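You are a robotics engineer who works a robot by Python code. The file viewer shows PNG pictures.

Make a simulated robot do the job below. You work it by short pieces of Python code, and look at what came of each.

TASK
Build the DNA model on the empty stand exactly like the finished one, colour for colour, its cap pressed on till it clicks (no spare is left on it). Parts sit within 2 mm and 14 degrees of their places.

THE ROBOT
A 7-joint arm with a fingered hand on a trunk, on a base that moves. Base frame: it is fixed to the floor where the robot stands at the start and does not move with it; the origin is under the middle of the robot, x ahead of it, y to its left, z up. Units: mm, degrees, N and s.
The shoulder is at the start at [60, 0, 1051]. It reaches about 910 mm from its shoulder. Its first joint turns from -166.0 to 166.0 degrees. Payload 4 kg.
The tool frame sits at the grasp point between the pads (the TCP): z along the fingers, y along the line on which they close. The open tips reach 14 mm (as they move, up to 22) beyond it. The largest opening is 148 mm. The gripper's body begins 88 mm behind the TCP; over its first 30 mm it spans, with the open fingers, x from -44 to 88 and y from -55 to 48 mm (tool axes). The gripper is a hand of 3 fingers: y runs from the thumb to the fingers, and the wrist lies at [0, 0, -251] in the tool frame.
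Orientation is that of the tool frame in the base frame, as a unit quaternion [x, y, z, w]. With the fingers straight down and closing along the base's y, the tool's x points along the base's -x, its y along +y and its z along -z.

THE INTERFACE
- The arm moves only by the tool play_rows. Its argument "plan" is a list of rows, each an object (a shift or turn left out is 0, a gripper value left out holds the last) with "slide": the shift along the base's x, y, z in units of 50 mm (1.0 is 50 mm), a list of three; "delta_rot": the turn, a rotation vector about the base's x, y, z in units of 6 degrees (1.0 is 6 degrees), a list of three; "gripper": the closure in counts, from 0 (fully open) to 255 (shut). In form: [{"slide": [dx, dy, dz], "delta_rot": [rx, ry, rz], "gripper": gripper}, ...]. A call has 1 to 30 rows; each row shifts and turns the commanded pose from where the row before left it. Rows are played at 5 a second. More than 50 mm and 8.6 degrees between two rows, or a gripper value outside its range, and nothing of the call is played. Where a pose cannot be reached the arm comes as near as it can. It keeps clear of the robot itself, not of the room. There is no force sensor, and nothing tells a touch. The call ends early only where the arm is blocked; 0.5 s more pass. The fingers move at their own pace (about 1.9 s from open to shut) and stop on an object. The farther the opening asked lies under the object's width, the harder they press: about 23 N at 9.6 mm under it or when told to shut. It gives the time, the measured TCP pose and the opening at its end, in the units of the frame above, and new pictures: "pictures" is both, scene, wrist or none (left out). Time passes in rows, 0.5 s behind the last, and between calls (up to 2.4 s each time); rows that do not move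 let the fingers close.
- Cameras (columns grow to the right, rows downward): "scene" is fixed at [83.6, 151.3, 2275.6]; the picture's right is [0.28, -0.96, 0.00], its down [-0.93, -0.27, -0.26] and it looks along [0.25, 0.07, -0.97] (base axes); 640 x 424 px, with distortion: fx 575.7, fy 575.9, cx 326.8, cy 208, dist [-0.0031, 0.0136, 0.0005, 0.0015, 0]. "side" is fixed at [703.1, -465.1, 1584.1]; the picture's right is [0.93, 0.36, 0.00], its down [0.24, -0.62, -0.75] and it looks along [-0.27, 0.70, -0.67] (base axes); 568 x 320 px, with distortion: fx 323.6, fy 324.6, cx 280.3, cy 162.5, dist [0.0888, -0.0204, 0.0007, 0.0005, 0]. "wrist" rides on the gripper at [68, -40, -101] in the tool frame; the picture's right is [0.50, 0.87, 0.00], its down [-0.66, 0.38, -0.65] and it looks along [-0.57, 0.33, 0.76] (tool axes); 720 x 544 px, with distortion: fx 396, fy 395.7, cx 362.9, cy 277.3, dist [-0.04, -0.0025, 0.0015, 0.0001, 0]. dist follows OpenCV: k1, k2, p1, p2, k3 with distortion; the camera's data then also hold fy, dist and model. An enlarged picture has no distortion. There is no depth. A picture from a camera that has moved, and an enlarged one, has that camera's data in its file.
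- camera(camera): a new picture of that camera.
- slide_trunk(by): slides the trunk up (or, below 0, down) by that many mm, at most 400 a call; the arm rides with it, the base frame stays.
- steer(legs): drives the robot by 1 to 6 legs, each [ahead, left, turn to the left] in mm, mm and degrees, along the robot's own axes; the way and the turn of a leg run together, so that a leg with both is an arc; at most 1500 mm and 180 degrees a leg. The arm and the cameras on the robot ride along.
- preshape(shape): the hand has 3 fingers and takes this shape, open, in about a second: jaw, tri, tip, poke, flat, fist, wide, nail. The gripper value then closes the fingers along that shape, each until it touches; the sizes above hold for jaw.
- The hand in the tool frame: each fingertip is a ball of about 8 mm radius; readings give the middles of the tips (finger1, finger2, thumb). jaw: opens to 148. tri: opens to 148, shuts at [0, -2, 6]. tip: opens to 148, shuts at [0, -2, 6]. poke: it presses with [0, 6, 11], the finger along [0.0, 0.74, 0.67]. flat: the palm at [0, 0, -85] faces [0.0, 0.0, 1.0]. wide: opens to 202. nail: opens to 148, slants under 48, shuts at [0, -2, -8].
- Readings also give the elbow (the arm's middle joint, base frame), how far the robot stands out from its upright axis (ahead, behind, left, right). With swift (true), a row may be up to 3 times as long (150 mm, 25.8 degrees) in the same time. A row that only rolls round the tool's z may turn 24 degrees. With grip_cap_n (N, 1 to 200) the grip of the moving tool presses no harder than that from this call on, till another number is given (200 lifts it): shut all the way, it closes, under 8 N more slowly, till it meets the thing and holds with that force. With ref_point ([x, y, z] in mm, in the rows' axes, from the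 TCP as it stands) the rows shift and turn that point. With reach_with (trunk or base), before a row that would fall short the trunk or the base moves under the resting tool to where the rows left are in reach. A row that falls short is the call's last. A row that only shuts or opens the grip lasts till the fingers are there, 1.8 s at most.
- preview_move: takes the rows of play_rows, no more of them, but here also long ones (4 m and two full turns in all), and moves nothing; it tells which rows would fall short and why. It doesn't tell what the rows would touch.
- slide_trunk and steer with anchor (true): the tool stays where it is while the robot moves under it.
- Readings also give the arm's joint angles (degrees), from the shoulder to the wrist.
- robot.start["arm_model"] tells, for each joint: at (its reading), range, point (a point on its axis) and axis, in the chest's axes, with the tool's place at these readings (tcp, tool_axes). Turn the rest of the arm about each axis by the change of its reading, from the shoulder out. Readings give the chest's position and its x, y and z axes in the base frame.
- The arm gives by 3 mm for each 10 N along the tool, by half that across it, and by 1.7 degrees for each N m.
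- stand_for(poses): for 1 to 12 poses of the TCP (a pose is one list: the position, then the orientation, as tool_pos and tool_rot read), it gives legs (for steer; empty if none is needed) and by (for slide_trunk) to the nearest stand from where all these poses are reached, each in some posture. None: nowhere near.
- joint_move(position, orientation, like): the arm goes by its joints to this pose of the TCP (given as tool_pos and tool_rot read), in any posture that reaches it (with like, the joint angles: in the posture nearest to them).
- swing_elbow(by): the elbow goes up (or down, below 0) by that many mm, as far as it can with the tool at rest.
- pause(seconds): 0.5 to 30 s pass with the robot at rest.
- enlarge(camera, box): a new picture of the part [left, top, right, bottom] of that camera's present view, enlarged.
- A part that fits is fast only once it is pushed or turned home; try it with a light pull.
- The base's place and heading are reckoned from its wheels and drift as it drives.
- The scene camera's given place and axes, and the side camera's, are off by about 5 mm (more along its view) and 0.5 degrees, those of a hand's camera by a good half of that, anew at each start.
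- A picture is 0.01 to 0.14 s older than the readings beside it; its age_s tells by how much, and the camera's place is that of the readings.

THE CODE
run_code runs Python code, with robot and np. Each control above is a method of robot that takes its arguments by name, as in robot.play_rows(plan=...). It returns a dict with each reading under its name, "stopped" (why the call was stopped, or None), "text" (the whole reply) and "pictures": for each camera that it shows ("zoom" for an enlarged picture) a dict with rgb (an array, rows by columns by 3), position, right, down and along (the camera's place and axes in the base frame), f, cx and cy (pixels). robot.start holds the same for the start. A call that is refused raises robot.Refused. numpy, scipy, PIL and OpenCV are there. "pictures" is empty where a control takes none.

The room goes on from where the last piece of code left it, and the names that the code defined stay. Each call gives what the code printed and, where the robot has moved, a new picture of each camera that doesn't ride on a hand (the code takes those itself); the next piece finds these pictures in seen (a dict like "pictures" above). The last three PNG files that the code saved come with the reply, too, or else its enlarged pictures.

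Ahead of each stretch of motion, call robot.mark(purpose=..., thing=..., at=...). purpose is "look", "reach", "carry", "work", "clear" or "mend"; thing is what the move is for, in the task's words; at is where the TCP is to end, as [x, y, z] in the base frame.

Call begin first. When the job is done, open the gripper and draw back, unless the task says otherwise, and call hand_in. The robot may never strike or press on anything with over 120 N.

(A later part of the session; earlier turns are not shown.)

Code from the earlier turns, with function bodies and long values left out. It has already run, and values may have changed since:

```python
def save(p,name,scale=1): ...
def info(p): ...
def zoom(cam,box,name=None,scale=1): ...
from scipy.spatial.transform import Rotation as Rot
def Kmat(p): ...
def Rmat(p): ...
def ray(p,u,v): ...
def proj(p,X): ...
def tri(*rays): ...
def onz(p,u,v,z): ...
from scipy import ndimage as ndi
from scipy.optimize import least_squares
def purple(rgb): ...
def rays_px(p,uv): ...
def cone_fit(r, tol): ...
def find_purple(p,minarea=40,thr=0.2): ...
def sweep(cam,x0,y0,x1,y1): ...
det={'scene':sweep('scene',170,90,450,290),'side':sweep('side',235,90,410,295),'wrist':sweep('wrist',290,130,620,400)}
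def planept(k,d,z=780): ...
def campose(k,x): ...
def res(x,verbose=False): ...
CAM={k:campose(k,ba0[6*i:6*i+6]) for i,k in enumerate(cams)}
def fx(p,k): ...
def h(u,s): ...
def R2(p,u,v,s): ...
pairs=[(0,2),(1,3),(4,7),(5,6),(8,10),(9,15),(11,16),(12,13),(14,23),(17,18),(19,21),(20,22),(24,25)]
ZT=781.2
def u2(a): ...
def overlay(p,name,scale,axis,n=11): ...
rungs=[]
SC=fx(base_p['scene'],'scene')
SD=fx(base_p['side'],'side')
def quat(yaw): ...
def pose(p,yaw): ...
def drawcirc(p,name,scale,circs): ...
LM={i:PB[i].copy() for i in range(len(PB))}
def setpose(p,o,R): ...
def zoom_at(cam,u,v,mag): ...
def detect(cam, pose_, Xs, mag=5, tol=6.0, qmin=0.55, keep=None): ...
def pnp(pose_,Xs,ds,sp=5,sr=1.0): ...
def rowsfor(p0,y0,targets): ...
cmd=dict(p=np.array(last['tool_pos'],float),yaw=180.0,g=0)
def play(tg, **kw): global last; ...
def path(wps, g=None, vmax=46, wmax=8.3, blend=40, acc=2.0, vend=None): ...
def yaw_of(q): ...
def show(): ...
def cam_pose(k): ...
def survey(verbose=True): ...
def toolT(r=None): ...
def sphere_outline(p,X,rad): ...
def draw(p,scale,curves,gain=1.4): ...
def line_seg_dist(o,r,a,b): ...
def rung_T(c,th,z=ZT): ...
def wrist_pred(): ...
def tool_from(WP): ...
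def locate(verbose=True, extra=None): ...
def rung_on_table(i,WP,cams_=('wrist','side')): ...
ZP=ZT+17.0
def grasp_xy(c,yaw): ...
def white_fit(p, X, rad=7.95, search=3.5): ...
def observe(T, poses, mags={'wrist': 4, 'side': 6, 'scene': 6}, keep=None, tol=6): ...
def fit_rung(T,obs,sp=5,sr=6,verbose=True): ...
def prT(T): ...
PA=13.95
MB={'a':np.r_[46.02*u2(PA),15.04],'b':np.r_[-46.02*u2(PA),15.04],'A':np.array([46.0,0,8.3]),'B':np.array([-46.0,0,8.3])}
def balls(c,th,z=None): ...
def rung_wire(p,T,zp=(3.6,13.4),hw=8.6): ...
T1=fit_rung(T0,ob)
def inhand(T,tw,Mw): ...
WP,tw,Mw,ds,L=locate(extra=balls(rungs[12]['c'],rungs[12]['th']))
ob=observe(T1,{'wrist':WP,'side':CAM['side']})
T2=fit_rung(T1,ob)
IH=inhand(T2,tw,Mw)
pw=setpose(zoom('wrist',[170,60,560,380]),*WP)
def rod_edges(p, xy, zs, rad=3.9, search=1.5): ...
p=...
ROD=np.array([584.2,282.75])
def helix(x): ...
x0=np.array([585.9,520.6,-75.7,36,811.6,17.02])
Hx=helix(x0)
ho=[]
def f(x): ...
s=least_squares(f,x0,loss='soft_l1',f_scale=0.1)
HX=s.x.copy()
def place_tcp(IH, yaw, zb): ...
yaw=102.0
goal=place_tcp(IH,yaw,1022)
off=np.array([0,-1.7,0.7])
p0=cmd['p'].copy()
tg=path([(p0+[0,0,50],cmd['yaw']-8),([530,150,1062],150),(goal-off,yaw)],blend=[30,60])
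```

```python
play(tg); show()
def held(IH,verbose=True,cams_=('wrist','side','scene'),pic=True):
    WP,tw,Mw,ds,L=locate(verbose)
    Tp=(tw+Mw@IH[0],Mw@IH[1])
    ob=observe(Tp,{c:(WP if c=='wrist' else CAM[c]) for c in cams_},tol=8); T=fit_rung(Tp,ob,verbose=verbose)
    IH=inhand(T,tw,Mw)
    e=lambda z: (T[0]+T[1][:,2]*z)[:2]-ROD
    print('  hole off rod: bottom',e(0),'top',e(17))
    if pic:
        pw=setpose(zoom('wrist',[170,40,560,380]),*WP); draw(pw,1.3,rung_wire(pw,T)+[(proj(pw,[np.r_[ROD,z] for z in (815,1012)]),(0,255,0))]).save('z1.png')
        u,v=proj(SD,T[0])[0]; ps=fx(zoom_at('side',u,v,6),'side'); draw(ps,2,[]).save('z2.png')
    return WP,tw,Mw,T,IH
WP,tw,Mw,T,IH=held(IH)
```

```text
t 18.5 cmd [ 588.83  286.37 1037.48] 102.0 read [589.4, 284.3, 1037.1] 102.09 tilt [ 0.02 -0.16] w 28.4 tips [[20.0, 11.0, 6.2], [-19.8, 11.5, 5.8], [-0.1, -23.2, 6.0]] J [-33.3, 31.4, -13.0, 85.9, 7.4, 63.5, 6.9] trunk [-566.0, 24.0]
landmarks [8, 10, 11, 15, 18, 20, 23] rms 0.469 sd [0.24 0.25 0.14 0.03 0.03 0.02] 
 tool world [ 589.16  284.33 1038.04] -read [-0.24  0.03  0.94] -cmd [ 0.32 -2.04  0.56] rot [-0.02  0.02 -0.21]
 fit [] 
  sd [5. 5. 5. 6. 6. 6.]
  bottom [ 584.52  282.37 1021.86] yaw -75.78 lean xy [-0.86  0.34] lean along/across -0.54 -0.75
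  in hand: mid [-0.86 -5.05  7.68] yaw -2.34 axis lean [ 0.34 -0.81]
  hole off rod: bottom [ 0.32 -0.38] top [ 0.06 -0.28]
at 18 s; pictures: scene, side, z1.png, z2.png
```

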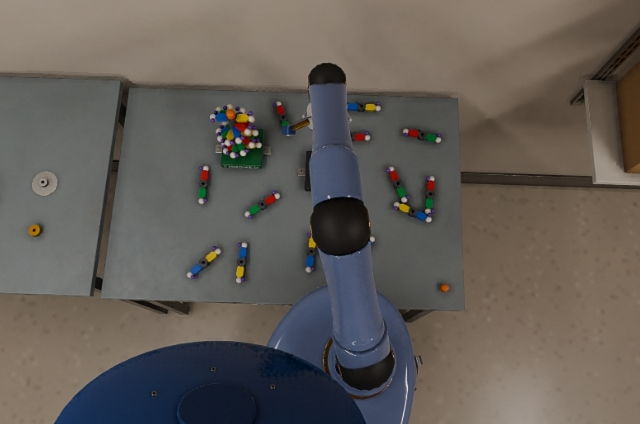

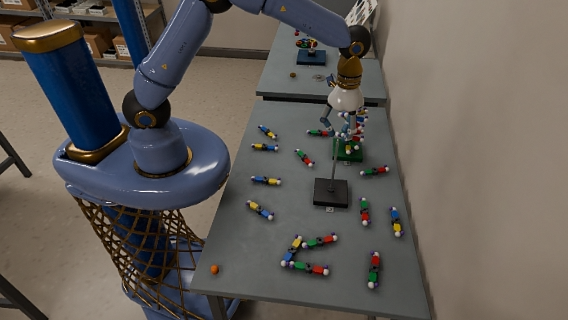

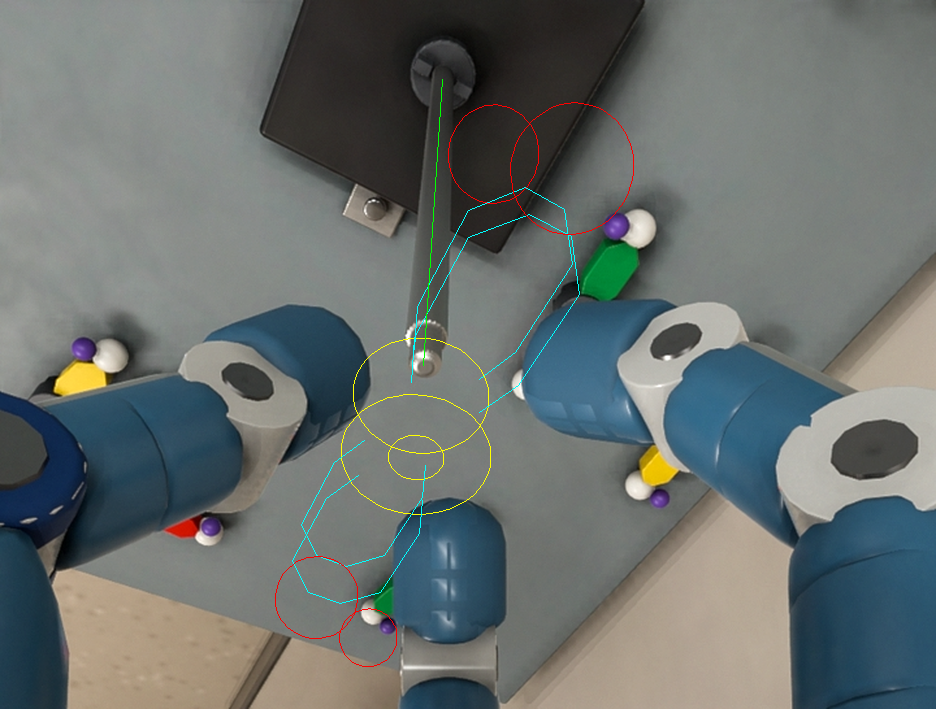

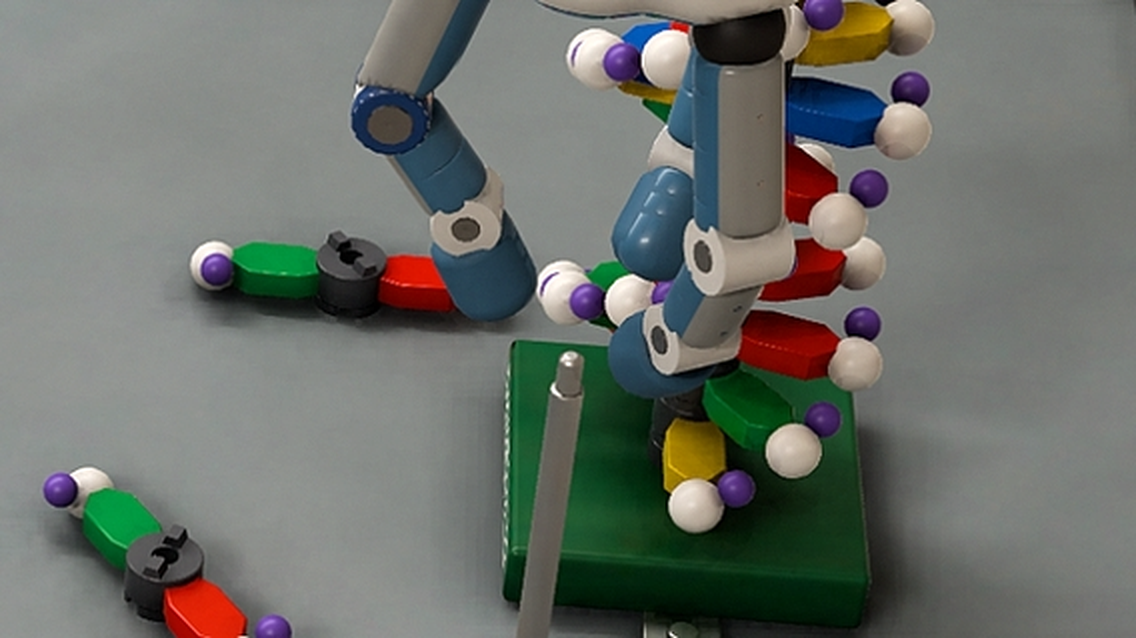

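```python
LMt={k:v for k,v in LM.items() if not isinstance(k,str)}
_L=LM; LM=LMt; sv=survey(); LM=_L
p1=fx(zoom('side',[270,225,345,282],'z1.png',2.4),'side')
p2=fx(zoom('scene',[380,160,450,230],'z2.png',2),'scene')
```

```text
moved 19 [array([-0.31,  0.83,  0.  ]), array([-0.14,  0.74,  0.  ])]
moved 20 [array([0.38, 2.81, 0.  ]), array([0.37, 2.72, 0.  ])]
moved 21 [array([ 1.63, -0.76,  0.  ]), array([ 1.67, -0.74,  0.  ])]
moved 22 [array([ 2.36, -2.7 ,  0.  ]), array([ 2.11, -3.27,  0.  ])]
at 18 s; pictures: z1.png, z2.png
```

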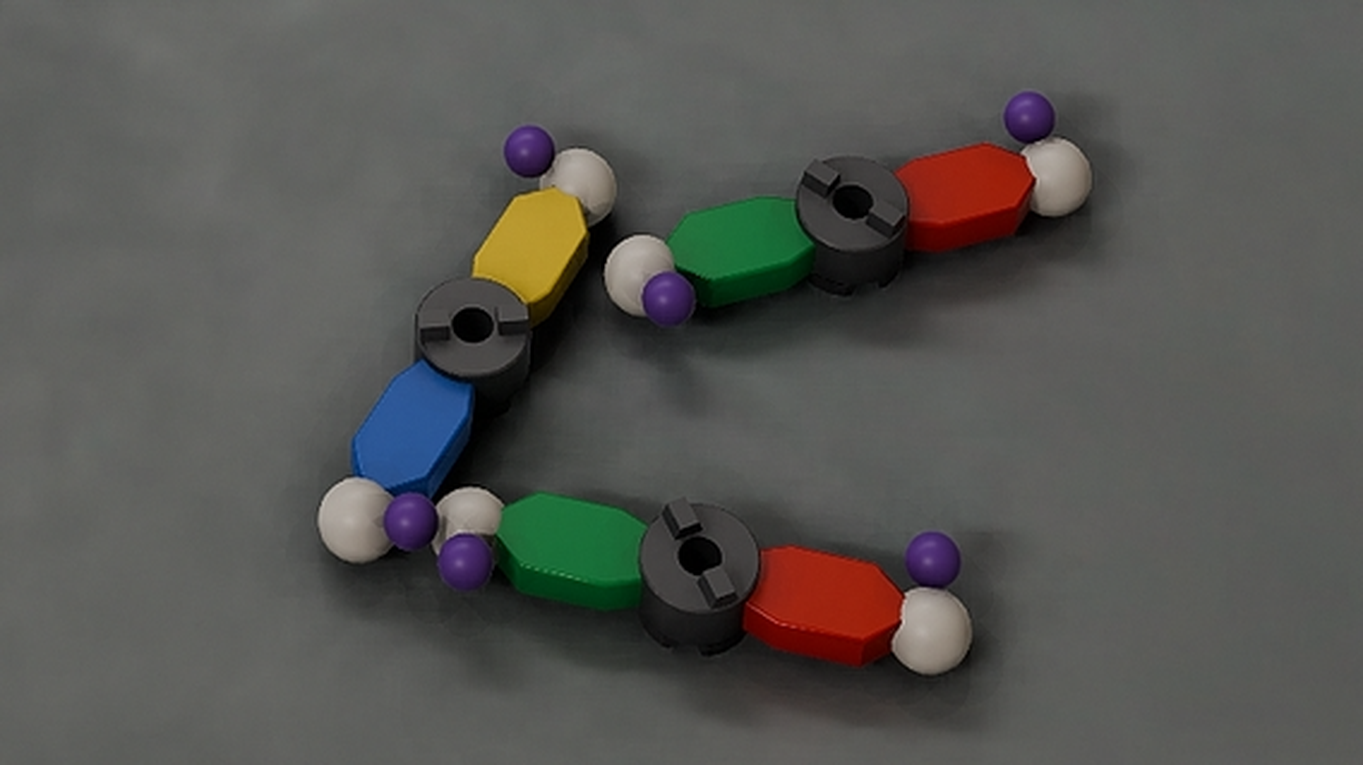

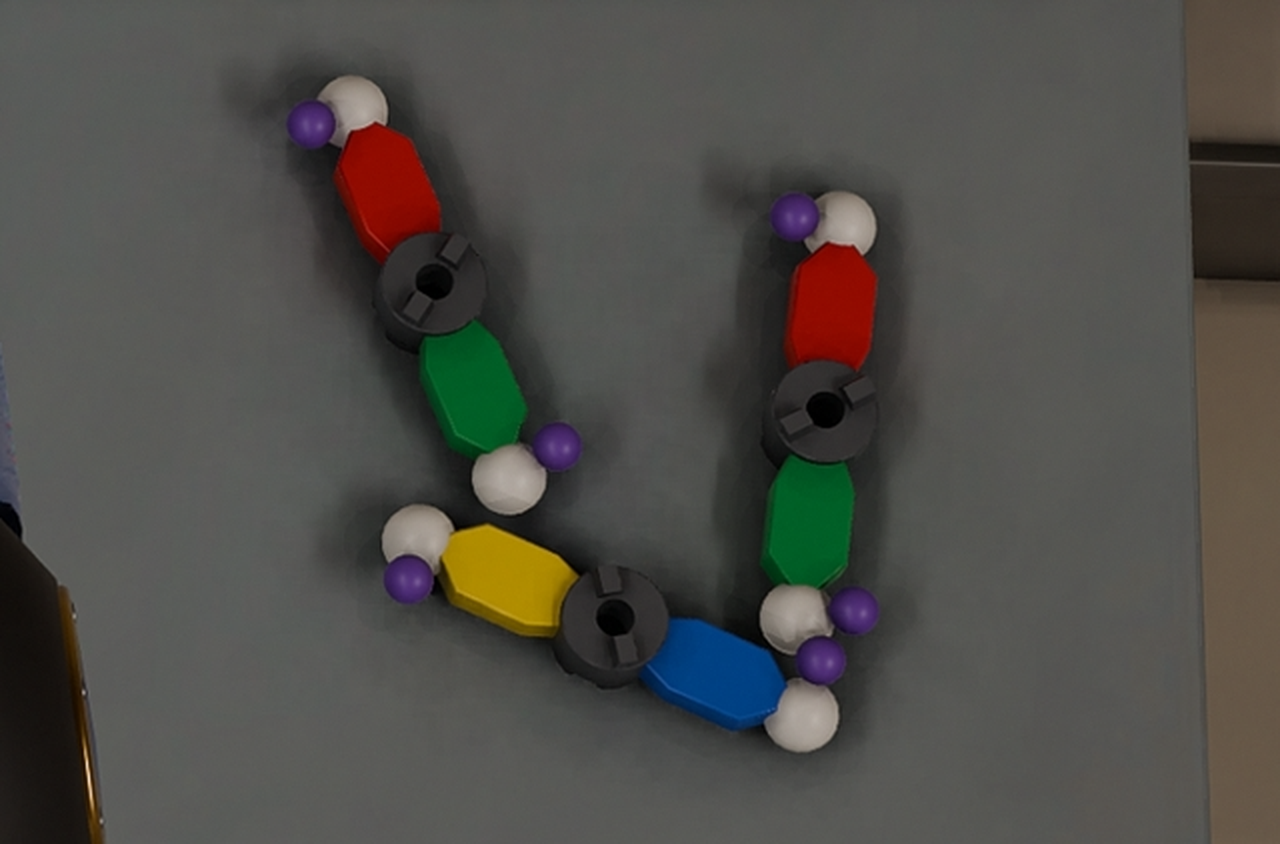

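```python
rungs[12].update(c=onz(p2,h(615,2),h(618,2),ZT+16.8)[:2],th=80.0)
for i,(a,b) in enumerate(pairs):
    LM.pop(a,None); LM.pop(b,None)
def remeasure(i,cams_=('side','scene')):
    T=rung_T(rungs[i]['c'],rungs[i]['th']); ob=observe(T,{c:CAM[c] for c in cams_},tol=10)
    def f(x):
        o,M=rung_T(x[:2],x[2]); r=[]
        for cam,ps,k,d in ob:
            v=ps[1]@(o+M@MB[k]-ps[0]); D=np.linalg.norm(v); r+=list((v/D-d['c'])*D/(0.1 if k in 'ab' else 0.2))
        return np.array(r)
    s=least_squares(f,np.r_[rungs[i]['c'],rungs[i]['th']],loss='soft_l1')
    print('rung',i,s.x,'n',len(ob),'max res %.2f'%(np.abs(f(s.x)).max()*0.1)); rungs[i].update(c=s.x[:2].copy(),th=s.x[2])
for i in (10,11,12): remeasure(i)
ontable=set(range(13))
def setLM():
    for k in [k for k in LM if k[0]=='r']: LM.pop(k)
    for i in ontable:
        for k,X in balls(rungs[i]['c'],rungs[i]['th']).items(): LM[f'r{i}{k}']=X
setLM()
OFF=np.array([0,-1.7,0.8]); GOPEN=170
def reach_path(i,yaw,via=None,hover=30):
    goal=np.r_[grasp_xy(rungs[i]['c'],yaw),ZP+hover]-OFF; p0=cmd['p']; d=goal[:2]-p0[:2]; Ld=np.linalg.norm(d); d/=Ld
    fy=lambda f: cmd['yaw']+f*(yaw-cmd['yaw'])
    return path([(np.r_[p0[:2]+d*min(110,0.6*Ld),p0[2]+3],fy(0.3)),(goal+[0,0,60],fy(0.9)),(goal,yaw)],g=GOPEN,blend=[40,45]),goal
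I=3; yaw=rungs[I]['th']+180
tg,goal=reach_path(I,yaw)
robot.mark(purpose='reach',thing='yellow-blue rung for level 1',at=[float(goal[0]),float(goal[1]),ZP])
play(tg); show()
WP,tw,Mw,ds,L=locate()
T0=rung_T(rungs[I]['c'],rungs[I]['th']); ob=observe(T0,{'wrist':WP,'side':CAM['side']}); T1=fit_rung(T0,ob); IH=inhand(T1,tw,Mw)
w=robot.camera(camera='wrist')['pictures']['wrist']; save(w,'z1.png')
```

```text
rung 10 [604.57  85.68  36.88] n 8 max res 0.10
rung 11 [599.72  -5.24   7.61] n 8 max res 0.19
rung 12 [540.15  28.29  80.59] n 8 max res 0.09
t 21.5 cmd [257.45 523.3  827.4 ] 148.24 read [258.3, 521.1, 829.4] 147.95 tilt [-0.25 -0.05] w 47.7 tips [[28.5, 16.6, 6.1], [-28.0, 16.9, 6.4], [0.6, -33.3, 5.8]] J [-71.4, 46.1, 2.6, 103.0, -3.5, 31.1, 18.2] trunk [-566.0, 24.0]
landmarks ['r0a', 'r0b', 'r1a', 'r1b', 'r2a', 'r2b', 'r3a', 'r3b'] rms 0.044 sd [0.08 0.12 0.15 0.03 0.03 0.02] 
 tool world [256.28 520.84 830.12] -read [-2.02 -0.26  0.72] -cmd [-1.17 -2.45  2.72] rot [ 0.   -0.18 -0.06]
 fit [('wrist', 'a', np.float64(1.0), 0.05), ('wrist', 'A', np.float64(0.58), 0.03), ('wrist', 'b', np.float64(1.0), 0.0), ('wrist', 'B', np.float64(0.62), 0.0), ('side', 'a', np.float64(0.96), 0.15), ('side', 'A', np.float64(0.98), 0.12)] 
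  sd [0.15 0.12 0.25 0.51 0.34 0.07]
  bottom [254.91 517.61 781.32] yaw -31.78 lean xy [ 0.1  -0.12] lean along/across 0.15 -0.05
  in hand: mid [-0.61 -3.43 40.3 ] yaw -0.33 axis lean [-0.11 -0.13]
at 22 s; pictures: scene, side, z1.png
```

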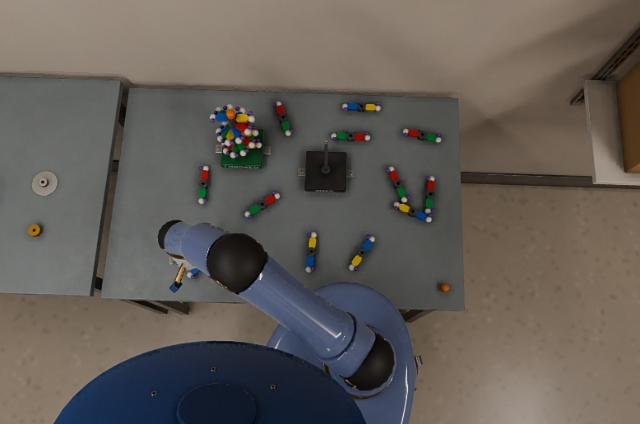

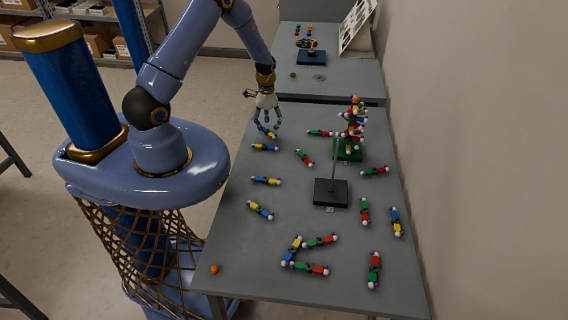

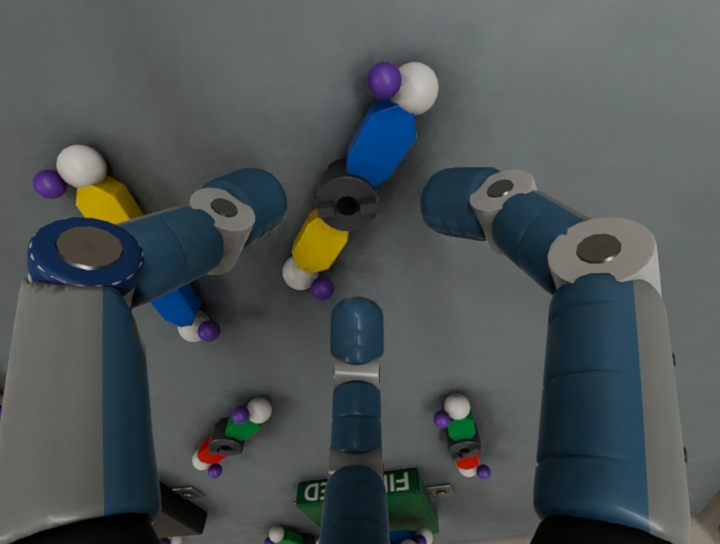

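```python
DY=3.6; ZP=797.4
rungs[I].update(c=T1[0][:2].copy())
def descend(I,yaw,tw,Mw):
    goal=np.r_[grasp_xy(rungs[I]['c'],yaw),ZP]
    ye=(yaw-np.degrees(np.arctan2(Mw[1,0],Mw[0,0]))+180)%360-180
    return path([(cmd['p']+goal-tw,cmd['yaw']+ye)],vmax=14,acc=1.0),goal
tg,goal=descend(I,yaw,tw,Mw); play(tg); show(); print(goal)
WP,tw,Mw,ds,L=locate(); IH=inhand(T1,tw,Mw)
```

```text
t 22.7 cmd [257.97 523.12 794.68] 148.59 read [259.0, 521.6, 795.0] 148.42 tilt [-0.03 -0.11] w 48.0 tips [[28.5, 16.6, 6.1], [-28.0, 16.9, 6.4], [0.6, -33.3, 5.8]] J [-71.4, 50.8, 2.4, 101.7, -3.9, 27.6, 18.0] trunk [-566.0, 24.0]
[256.8  520.67 797.4 ]
landmarks ['r0a', 'r0b', 'r1a', 'r1b', 'r2a', 'r3a', 'r3b'] rms 0.066 sd [0.08 0.11 0.19 0.03 0.04 0.02] 
 tool world [257.62 520.53 795.97] -read [-1.38 -1.07  0.97] -cmd [-0.35 -2.59  1.29] rot [-0.01 -0.03 -0.07]
  in hand: mid [ 0.76 -3.91  6.16] yaw 0.14 axis lean [-0.21 -0.16]
at 23 s; pictures: scene, side, 376_zoom.png, 377_zoom.png, 378_zoom.png
```

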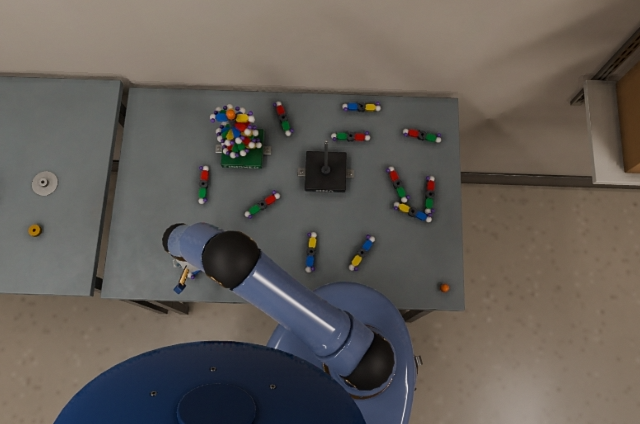

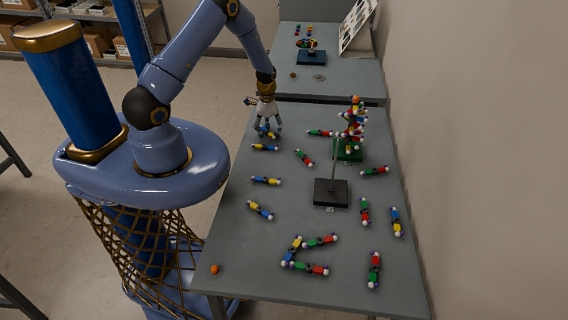

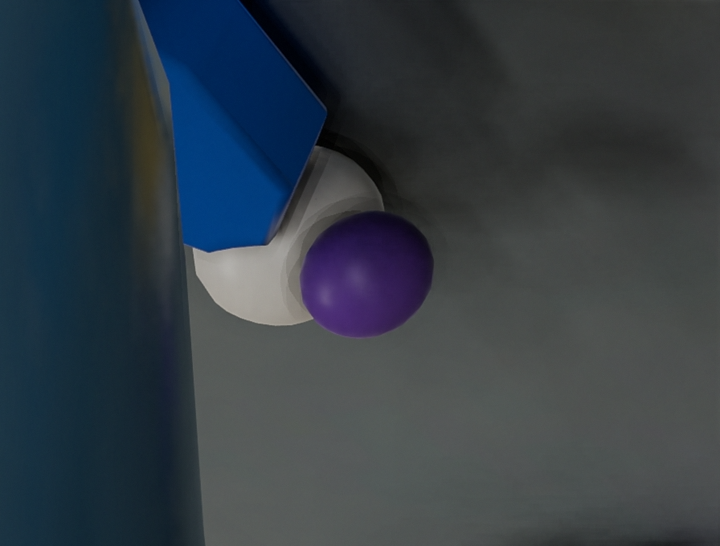

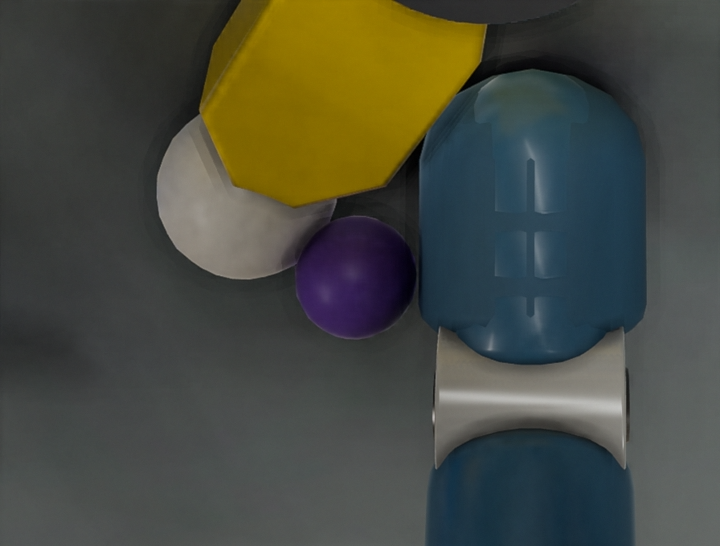

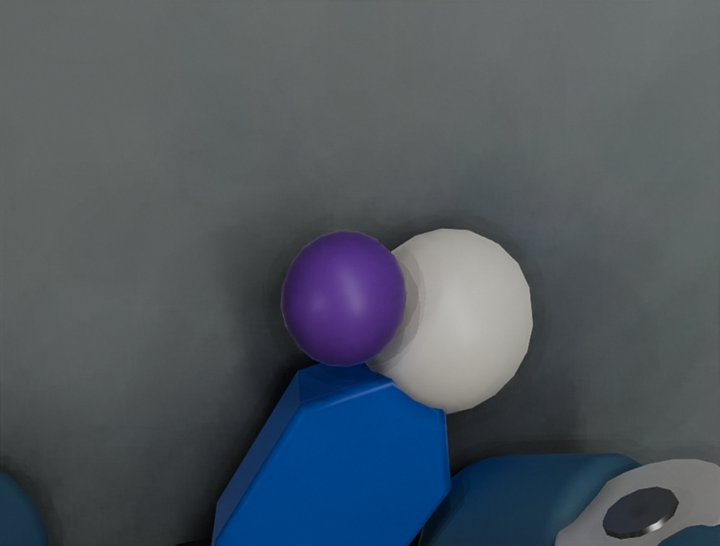

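```python
def quick(T,WP,tw,Mw):
    ob=observe(T,{'wrist':WP},tol=9); T=fit_rung(T,ob,verbose=False); print('  n',len(ob),end=''); prT(T); return T,inhand(T,tw,Mw)
play([(cmd['p'],cmd['yaw'],255)],grip_cap_n=3); show()
T2,IH=quick(T1,WP,tw,Mw)
last=robot.pause(seconds=0.5); show()
T2,IH=quick(T2,WP,tw,Mw)
pw=setpose(zoom('wrist',[170,60,560,380]),*WP); draw(pw,1.5,rung_wire(pw,T2)).save('z1.png')
```

```text
t 23.4 cmd [257.97 523.12 794.68] 148.59 read [258.7, 521.4, 795.0] 148.42 tilt [-0.03 -0.11] w 32.1 tips [[22.3, 12.1, 6.5], [-21.5, 12.7, 5.2], [0.4, -24.0, 5.9]] J [-71.4, 50.8, 2.4, 101.7, -3.9, 27.7, 18.0] trunk [-566.0, 24.0]
  n 4  bottom [254.82 517.27 781.23] yaw -31.46 lean xy [ 0.06 -0.22] lean along/across 0.17 -0.16
  in hand: mid [ 0.66 -4.26  6.25] yaw -0.18 axis lean [-0.23 -0.26]
t 23.9 cmd [257.97 523.12 794.68] 148.59 read [258.9, 521.4, 795.3] 148.42 tilt [-0.03 -0.11] w 26.3 tips [[19.7, 12.2, 6.6], [-19.5, 12.3, 6.4], [-0.3, -22.4, 6.8]] J [-71.4, 50.8, 2.4, 101.7, -3.9, 27.7, 18.0] trunk [-566.0, 24.0]
  n 4  bottom [254.9  517.4  780.97] yaw -32.70 lean xy [ 0.04 -0.11] lean along/across 0.09 -0.07
  in hand: mid [ 0.67 -4.1   6.5 ] yaw 1.06 axis lean [-0.15 -0.18]
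at 24 s; pictures: scene, side, z1.png
```

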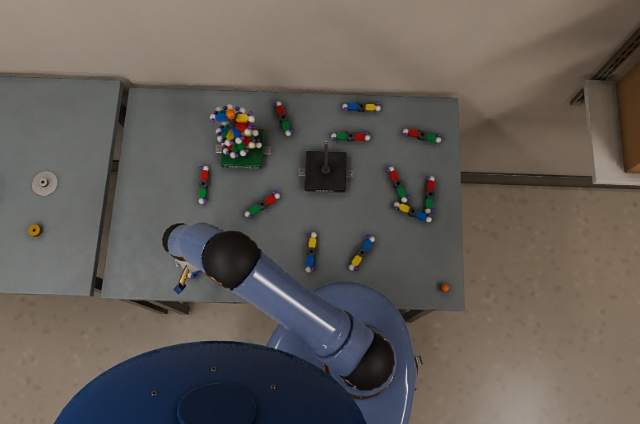

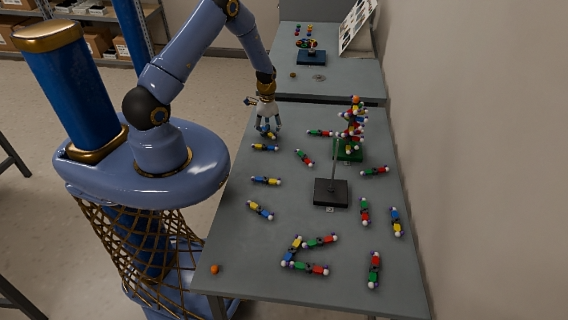

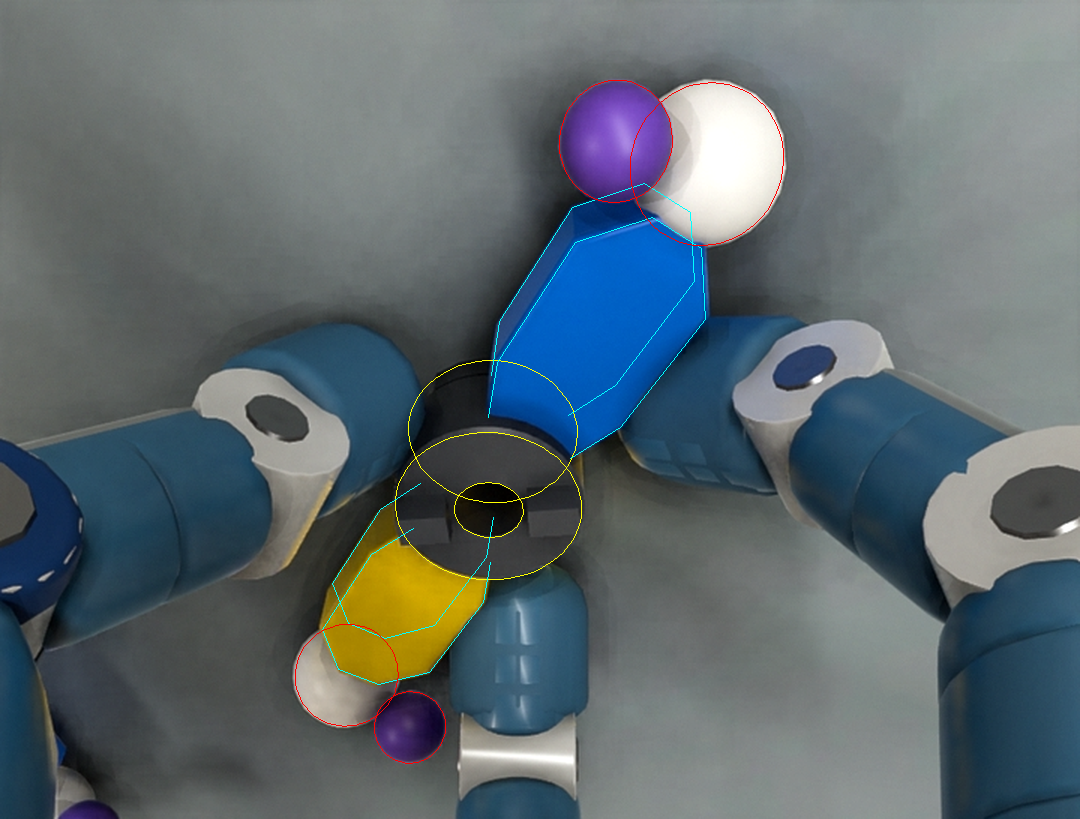

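```python
last=robot.pause(seconds=0.7); show()
T2,IH=quick(T2,WP,tw,Mw)
last=robot.pause(seconds=0.5); show()
T2,IH=quick(T2,WP,tw,Mw)
pw=setpose(zoom('wrist',[170,60,560,380]),*WP); draw(pw,1.5,rung_wire(pw,T2)).save('z1.png')
```

```text
t 24.6 cmd [257.97 523.12 794.68] 148.59 read [258.7, 521.2, 795.2] 148.57 tilt [-0.17 -0.19] w 25.8 tips [[18.7, 12.7, 5.9], [-17.2, 12.0, 6.1], [0.0, -20.8, 6.2]] J [-71.3, 50.8, 2.5, 101.6, -3.9, 27.9, 17.9] trunk [-566.0, 24.0]
  n 4  bottom [254.75 517.96 781.31] yaw -31.44 lean xy [-0.12 -1.28] lean along/across 0.56 -1.16
  in hand: mid [ 1.02 -3.86  6.17] yaw -0.21 axis lean [-0.63 -1.26]
t 25.1 cmd [257.97 523.12 794.68] 148.59 read [258.6, 521.3, 795.0] 148.57 tilt [-0.17 -0.19] w 27.1 tips [[17.8, 11.6, 5.3], [-17.6, 12.6, 4.8], [-0.2, -21.1, 6.3]] J [-71.3, 50.8, 2.5, 101.6, -3.9, 27.8, 17.9] trunk [-566.0, 24.0]
  n 4  bottom [255.18 517.95 781.53] yaw -32.58 lean xy [-1.21 -1.04] lean along/across -0.45 -1.53
  in hand: mid [ 0.81 -3.69  5.95] yaw 0.94 axis lean [ 0.42 -1.62]
at 25 s; pictures: scene, side, z1.png
```

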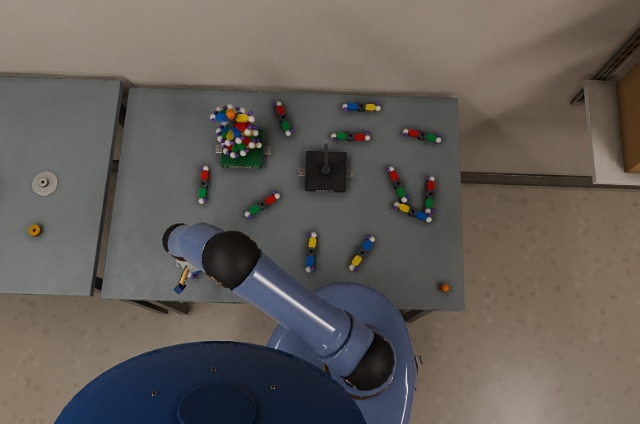

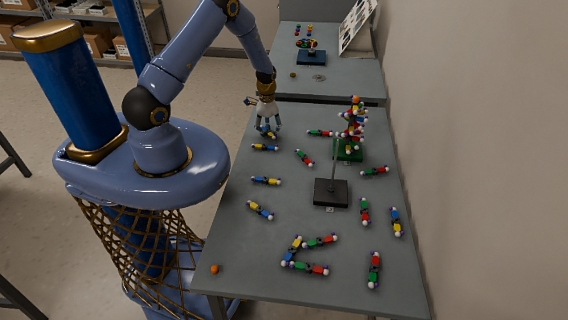

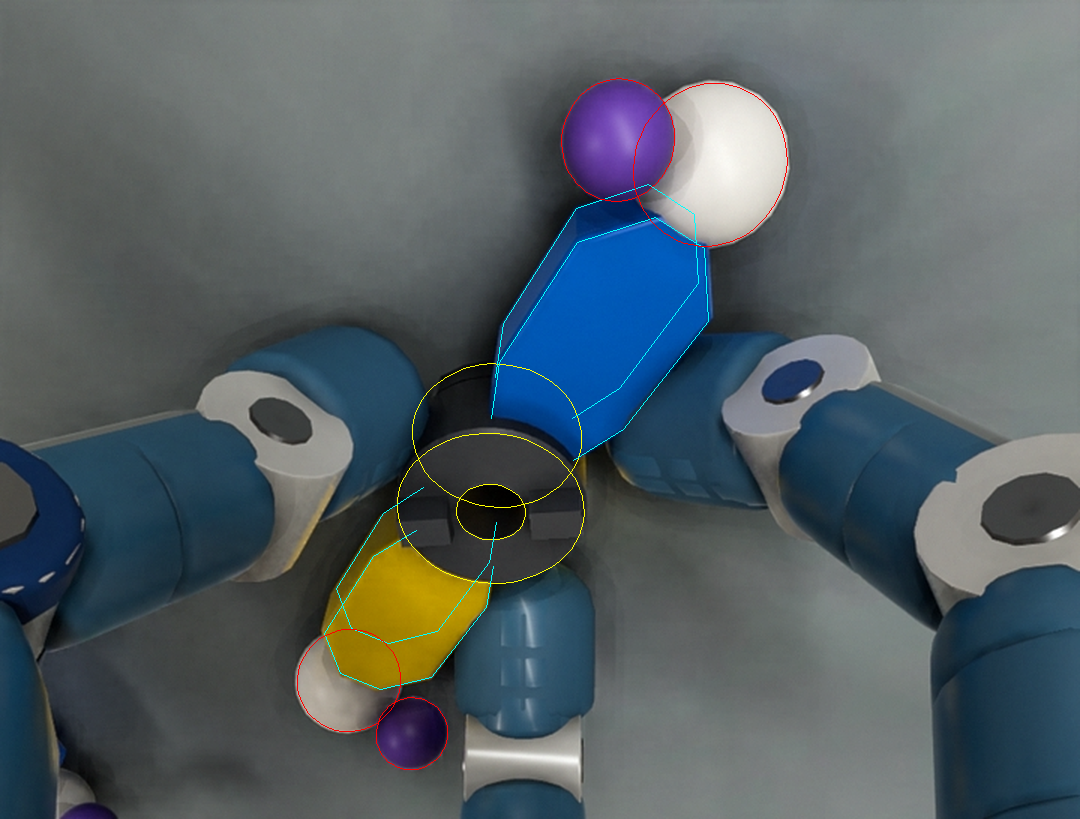

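```python
robot.mark(purpose='carry',thing='yellow-blue rung to level 1 on the rod',at=[588.,284.,937.])
play(path([(cmd['p']+[0,0,20],cmd['yaw'])],vmax=10,acc=1.0)); show()
WP,tw,Mw=wrist_pred(),*tool_from(wrist_pred())
T2,IH=quick((tw+Mw@IH[0],Mw@IH[1]),WP,tw,Mw)
pw=setpose(zoom('wrist',[170,60,560,380]),*WP); draw(pw,1.5,rung_wire(pw,T2)).save('z1.png')
```

```text
t 26.1 cmd [257.97 523.12 814.68] 148.59 read [258.0, 523.4, 814.5] 148.31 tilt [-0.11  0.03] w 27.0 tips [[17.6, 11.8, 6.1], [-17.6, 12.6, 4.8], [-0.2, -21.1, 6.3]] J [-71.3, 48.1, 2.7, 102.3, -3.8, 29.6, 18.0] trunk [-566.0, 24.0]
  n 4  bottom [255.88 518.54 799.91] yaw -32.00 lean xy [-1.65 -0.98] lean along/across -0.88 -1.71
  in hand: mid [ 0.83 -3.69  6.1 ] yaw 0.31 axis lean [ 1.   -1.73]
at 26 s; pictures: scene, side, z1.png
```

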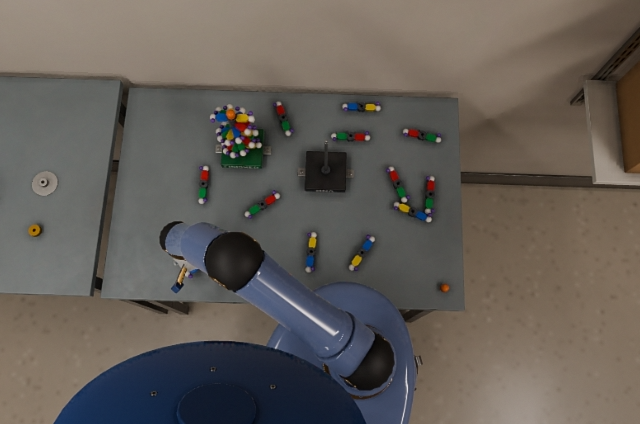

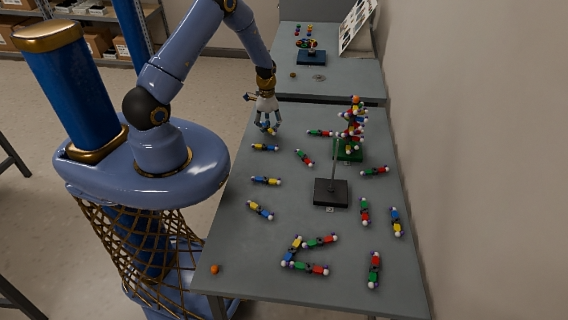

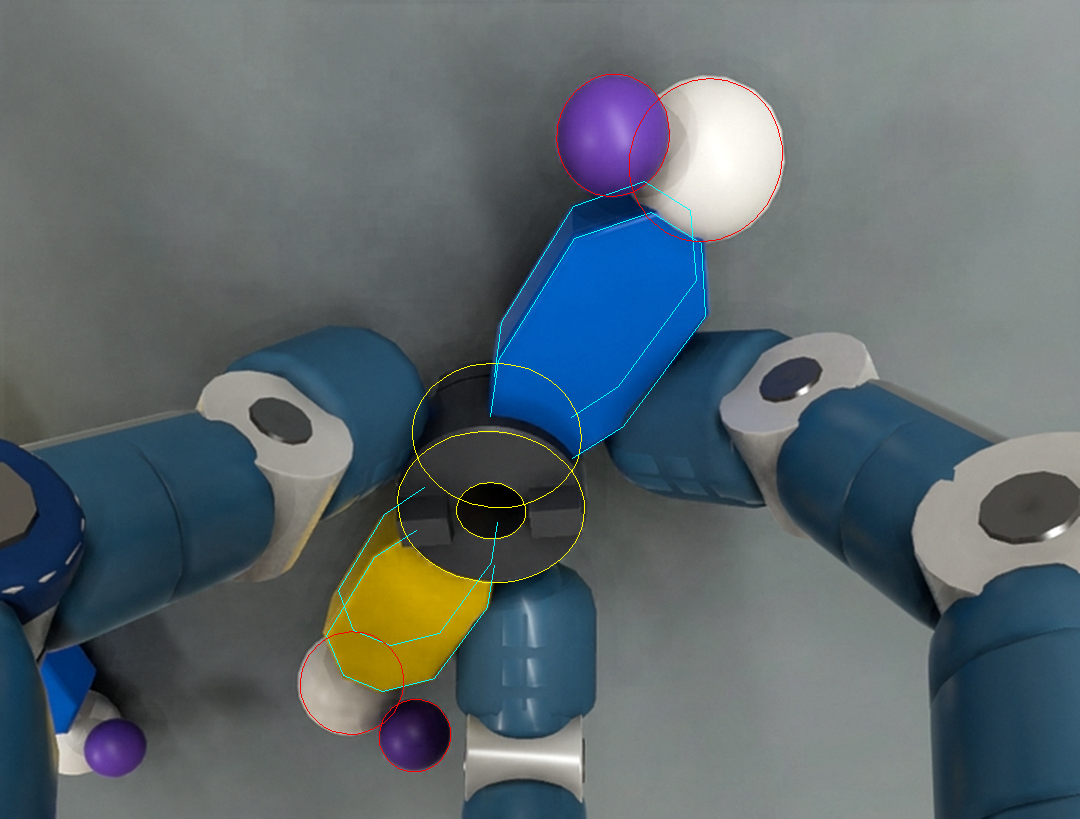

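```python
def carry_path(IH,thA,zb=1020,lift=35,vmax=40,side=(0,0)):
    # thA: wanted direction of the held rung's model x axis
    M=Rot.from_quat(quat(0)).as_matrix()@IH[1]; rel=np.degrees(np.arctan2(M[1,0],M[0,0]))
    yaw=thA-rel; yaw=(yaw+55)%360-55
    goal=place_tcp(IH,yaw,zb)-OFFR; p0=cmd['p']; d=p0[:2]-goal[:2]; Ld=np.linalg.norm(d); d/=Ld
    fy=lambda f: cmd['yaw']+f*(yaw-cmd['yaw'])
    tg=path([(p0+np.r_[side,lift],fy(0.03)),(np.r_[goal[:2]+d*min(130,Ld),goal[2]+14],fy(0.7)),(goal,yaw)],blend=[25,55],vmax=vmax)
    m=min([q[0][2]-15-1012 for q in tg if np.linalg.norm(q[0][:2]-ROD)<75]); print('rows',len(tg),'yaw',round(yaw,1),'least height over the tip',round(m,1))
    return tg,goal
OFFR=np.array([0.3,-2.0,0.6])
THK=lambda k: -75.7+36*k
ontable.discard(I); setLM()
tg,goal=carry_path(IH,THK(0))
play(tg); show()
WP,tw,Mw,T,IH=held(IH,cams_=('wrist','side'))
```

```text
rows 15 yaw 104.6 least height over the tip 7.0
t 29.6 cmd [ 587.4   284.95 1033.99] 104.61 read [587.3, 284.6, 1035.4] 104.7 tilt [-0.18  0.14] w 27.4 tips [[17.3, 12.7, 5.3], [-17.1, 12.2, 5.3], [-0.2, -21.1, 6.3]] J [-31.2, 31.2, -10.0, 86.5, 6.1, 62.9, 5.1] trunk [-566.0, 24.0]
landmarks ['r4a', 'r4b', 'r5b', 'r8b', 'r12a', 'r11a'] rms 0.026 sd [0.24 0.28 0.12 0.03 0.03 0.02] 
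 tool world [ 587.41  284.28 1035.67] -read [ 0.11 -0.32  0.27] -cmd [ 0.01 -0.67  1.67] rot [-0.01 -0.03 -0.02]
 fit [('wrist', 'a', np.float64(0.86), 0.06), ('wrist', 'A', np.float64(0.54), 0.05), ('wrist', 'b', np.float64(1.0), 0.07), ('wrist', 'B', np.float64(0.56), 0.06), ('side', 'a', np.float64(0.94), 0.26), ('side', 'A', np.float64(0.92), 0.19), ('side', 'b', np.float64(1.0), 0.07)] 
  sd [0.13 0.09 0.1  0.25 0.53 0.05]
  bottom [ 584.14  284.32 1021.19] yaw -76.02 lean xy [-3.24 -0.57] lean along/across -0.23 -3.29
  in hand: mid [ 0.89 -3.63  6.  ] yaw 0.70 axis lean [ 0.43 -3.4 ]
  hole off rod: bottom [-0.06  1.57] top [-1.02  1.4 ]
at 30 s; pictures: scene, side, z1.png, z2.png
```

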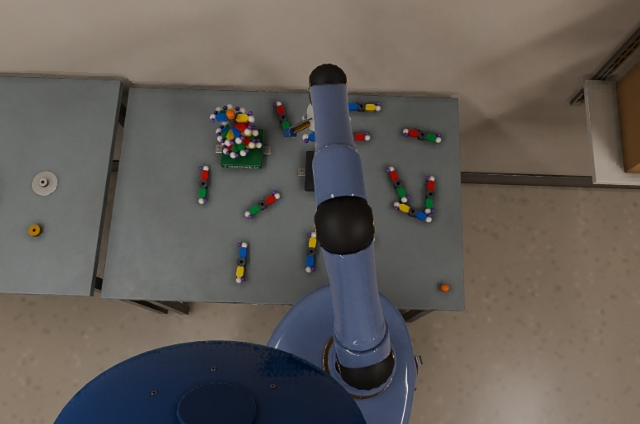

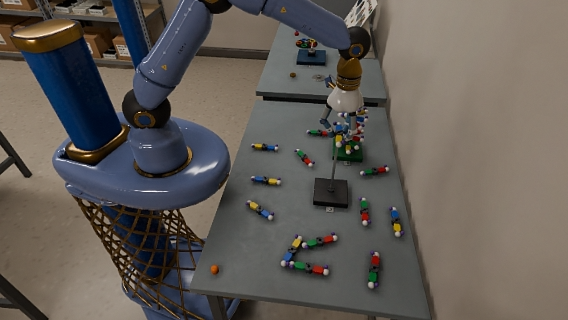

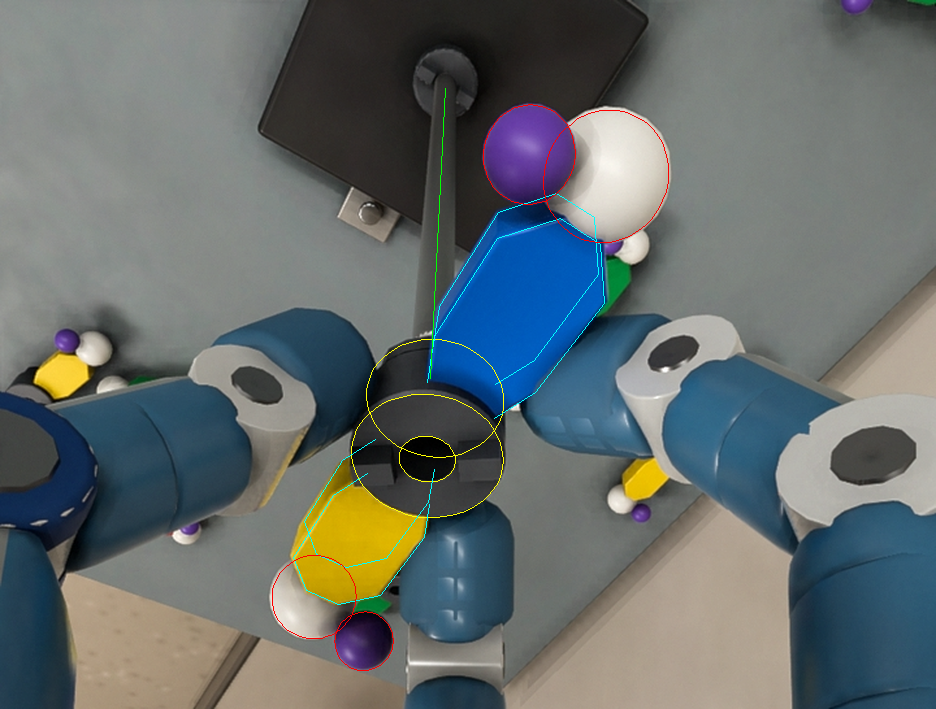

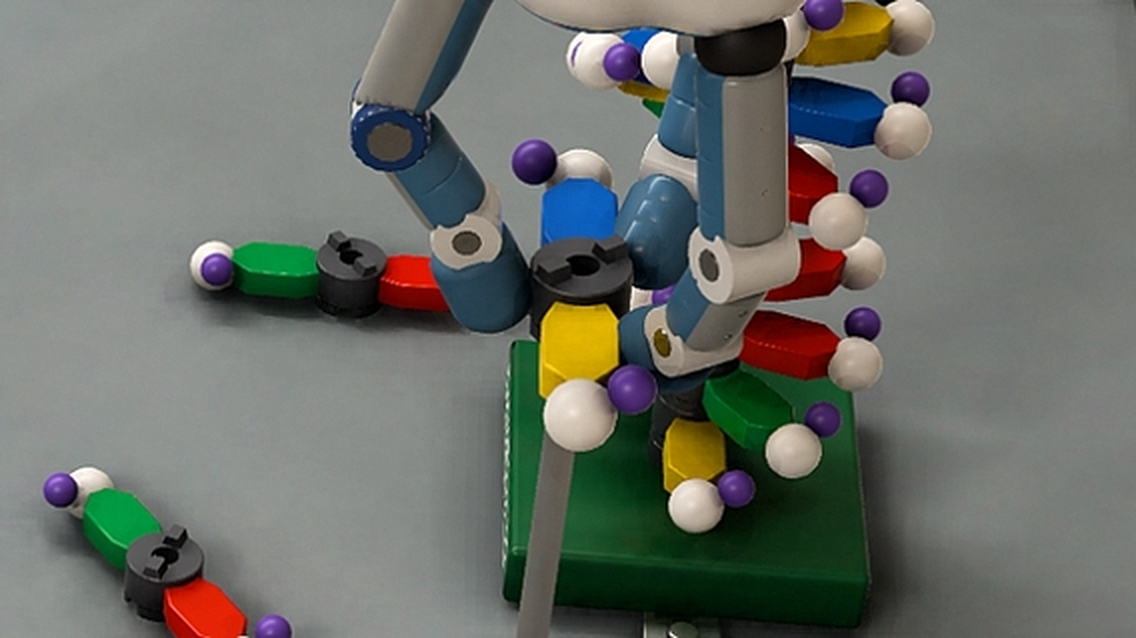

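```python
cmd['tilt']=np.zeros(2)
def Rcmd(y,t): return Rot.from_rotvec(np.radians(np.r_[t,0]))*Rot.from_quat(quat(y))
def play(tg,**kw):
    # tg: list of (pos, yaw, grip[, tilt]) in the robot's frame
    global last
    for i in range(0,len(tg),30):
        rows=[]; p0=cmd['p'].copy(); y0=cmd['yaw']; g0=cmd['g']; t0=cmd['tilt'].copy()
        for q in tg[i:i+30]:
            p,y,g=q[:3]; t=np.array(q[3],float) if len(q)>3 else t0
            rv=np.degrees((Rcmd(y,t)*Rcmd(y0,t0).inv()).as_rotvec())
            row=dict(slide=[float(v) for v in (np.array(p)-p0)/50],delta_rot=[float(v) for v in rv/6])
            if g is not None: row['gripper']=int(round(g)); g0=int(round(g))
            rows.append(row); p0=np.array(p,float); y0=y; t0=t
        last=robot.play_rows(plan=rows,**kw); cmd.update(p=p0,yaw=y0,g=g0,tilt=t0)
        if last['stopped']: print('STOPPED',last['stopped']); print(last['text']); break
    return last
def with_tilt(tg,t1,start=0,end=None):
    t0=cmd['tilt']; n=len(tg); end=n if end is None else end
    return [(q[0],q[1],q[2],t0+(np.array(t1)-t0)*np.clip((i+1-start)/max(1,end-start),0,1)) for i,q in enumerate(tg)]
def correction(T,tw,thA,zb,gain_t=1.0):
    # commanded pose that stands the held rung upright on the rod's axis at height zb
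    o,M=T; n=M[:,2]; th=np.degrees(np.arctan2(M[1,0],M[0,0])); dth=(thA-th+180)%360-180
    dt=np.degrees(np.cross(n,[0,0,1.]))[:2]*gain_t
    dR=(Rcmd(cmd['yaw']+dth,cmd['tilt']+dt)*Rcmd(cmd['yaw'],cmd['tilt']).inv()).as_matrix()
    ref=o+n*4; want=np.r_[ROD,zb+4]
    return cmd['p']+(want-(tw+dR@(ref-tw))),cmd['yaw']+dth,cmd['tilt']+dt
p_,y_,t_=correction(T,tw,THK(0),1015); print(p_-cmd['p'],y_,t_)
play(with_tilt(path([(p_,y_)],vmax=5,acc=0.5),t_)); show()
WP,tw,Mw,T,IH=held(IH,cams_=('wrist','side'))
```

```text
[ 0.87 -1.41 -6.4 ] 104.92736935501839 [-0.57  3.24]
t 30.4 cmd [ 588.27  283.54 1027.59] 104.93 read [588.7, 284.3, 1026.8] 104.79 tilt [-3.26 -0.67] w 26.7 tips [[17.3, 12.7, 5.3], [-16.6, 11.8, 6.0], [-0.2, -21.1, 6.3]] J [-30.3, 34.0, -9.7, 83.1, 6.5, 66.7, 4.6] trunk [-566.0, 24.0]
landmarks ['r4a', 'r4b', 'r5b', 'r6a', 'r8b', 'r12a', 'r11a'] rms 0.036 sd [0.22 0.25 0.12 0.03 0.03 0.01] 
 tool world [ 588.31  282.51 1028.56] -read [-0.39 -1.79  1.76] -cmd [ 0.04 -1.04  0.97] rot [-0.15  0.   -0.11]
 fit [('wrist', 'a', np.float64(0.79), 0.06), ('wrist', 'A', np.float64(0.5), 0.06), ('wrist', 'b', np.float64(1.0), 0.04), ('wrist', 'B', np.float64(0.62), 0.06), ('side', 'a', np.float64(0.9), 0.15), ('side', 'A', np.float64(0.92), 0.24), ('side', 'b', np.float64(0.96), 0.19)] 
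  sd [0.12 0.08 0.09 0.26 0.52 0.06]
  bottom [ 583.94  282.46 1014.1 ] yaw -75.41 lean xy [ 0.92 -0.79] lean along/across 1.00 0.70
  in hand: mid [ 0.91 -3.78  6.2 ] yaw 0.02 axis lean [-0.96 -2.67]
  hole off rod: bottom [-0.26 -0.29] top [ 0.02 -0.52]
at 30 s; pictures: scene, side, z1.png, z2.png
```

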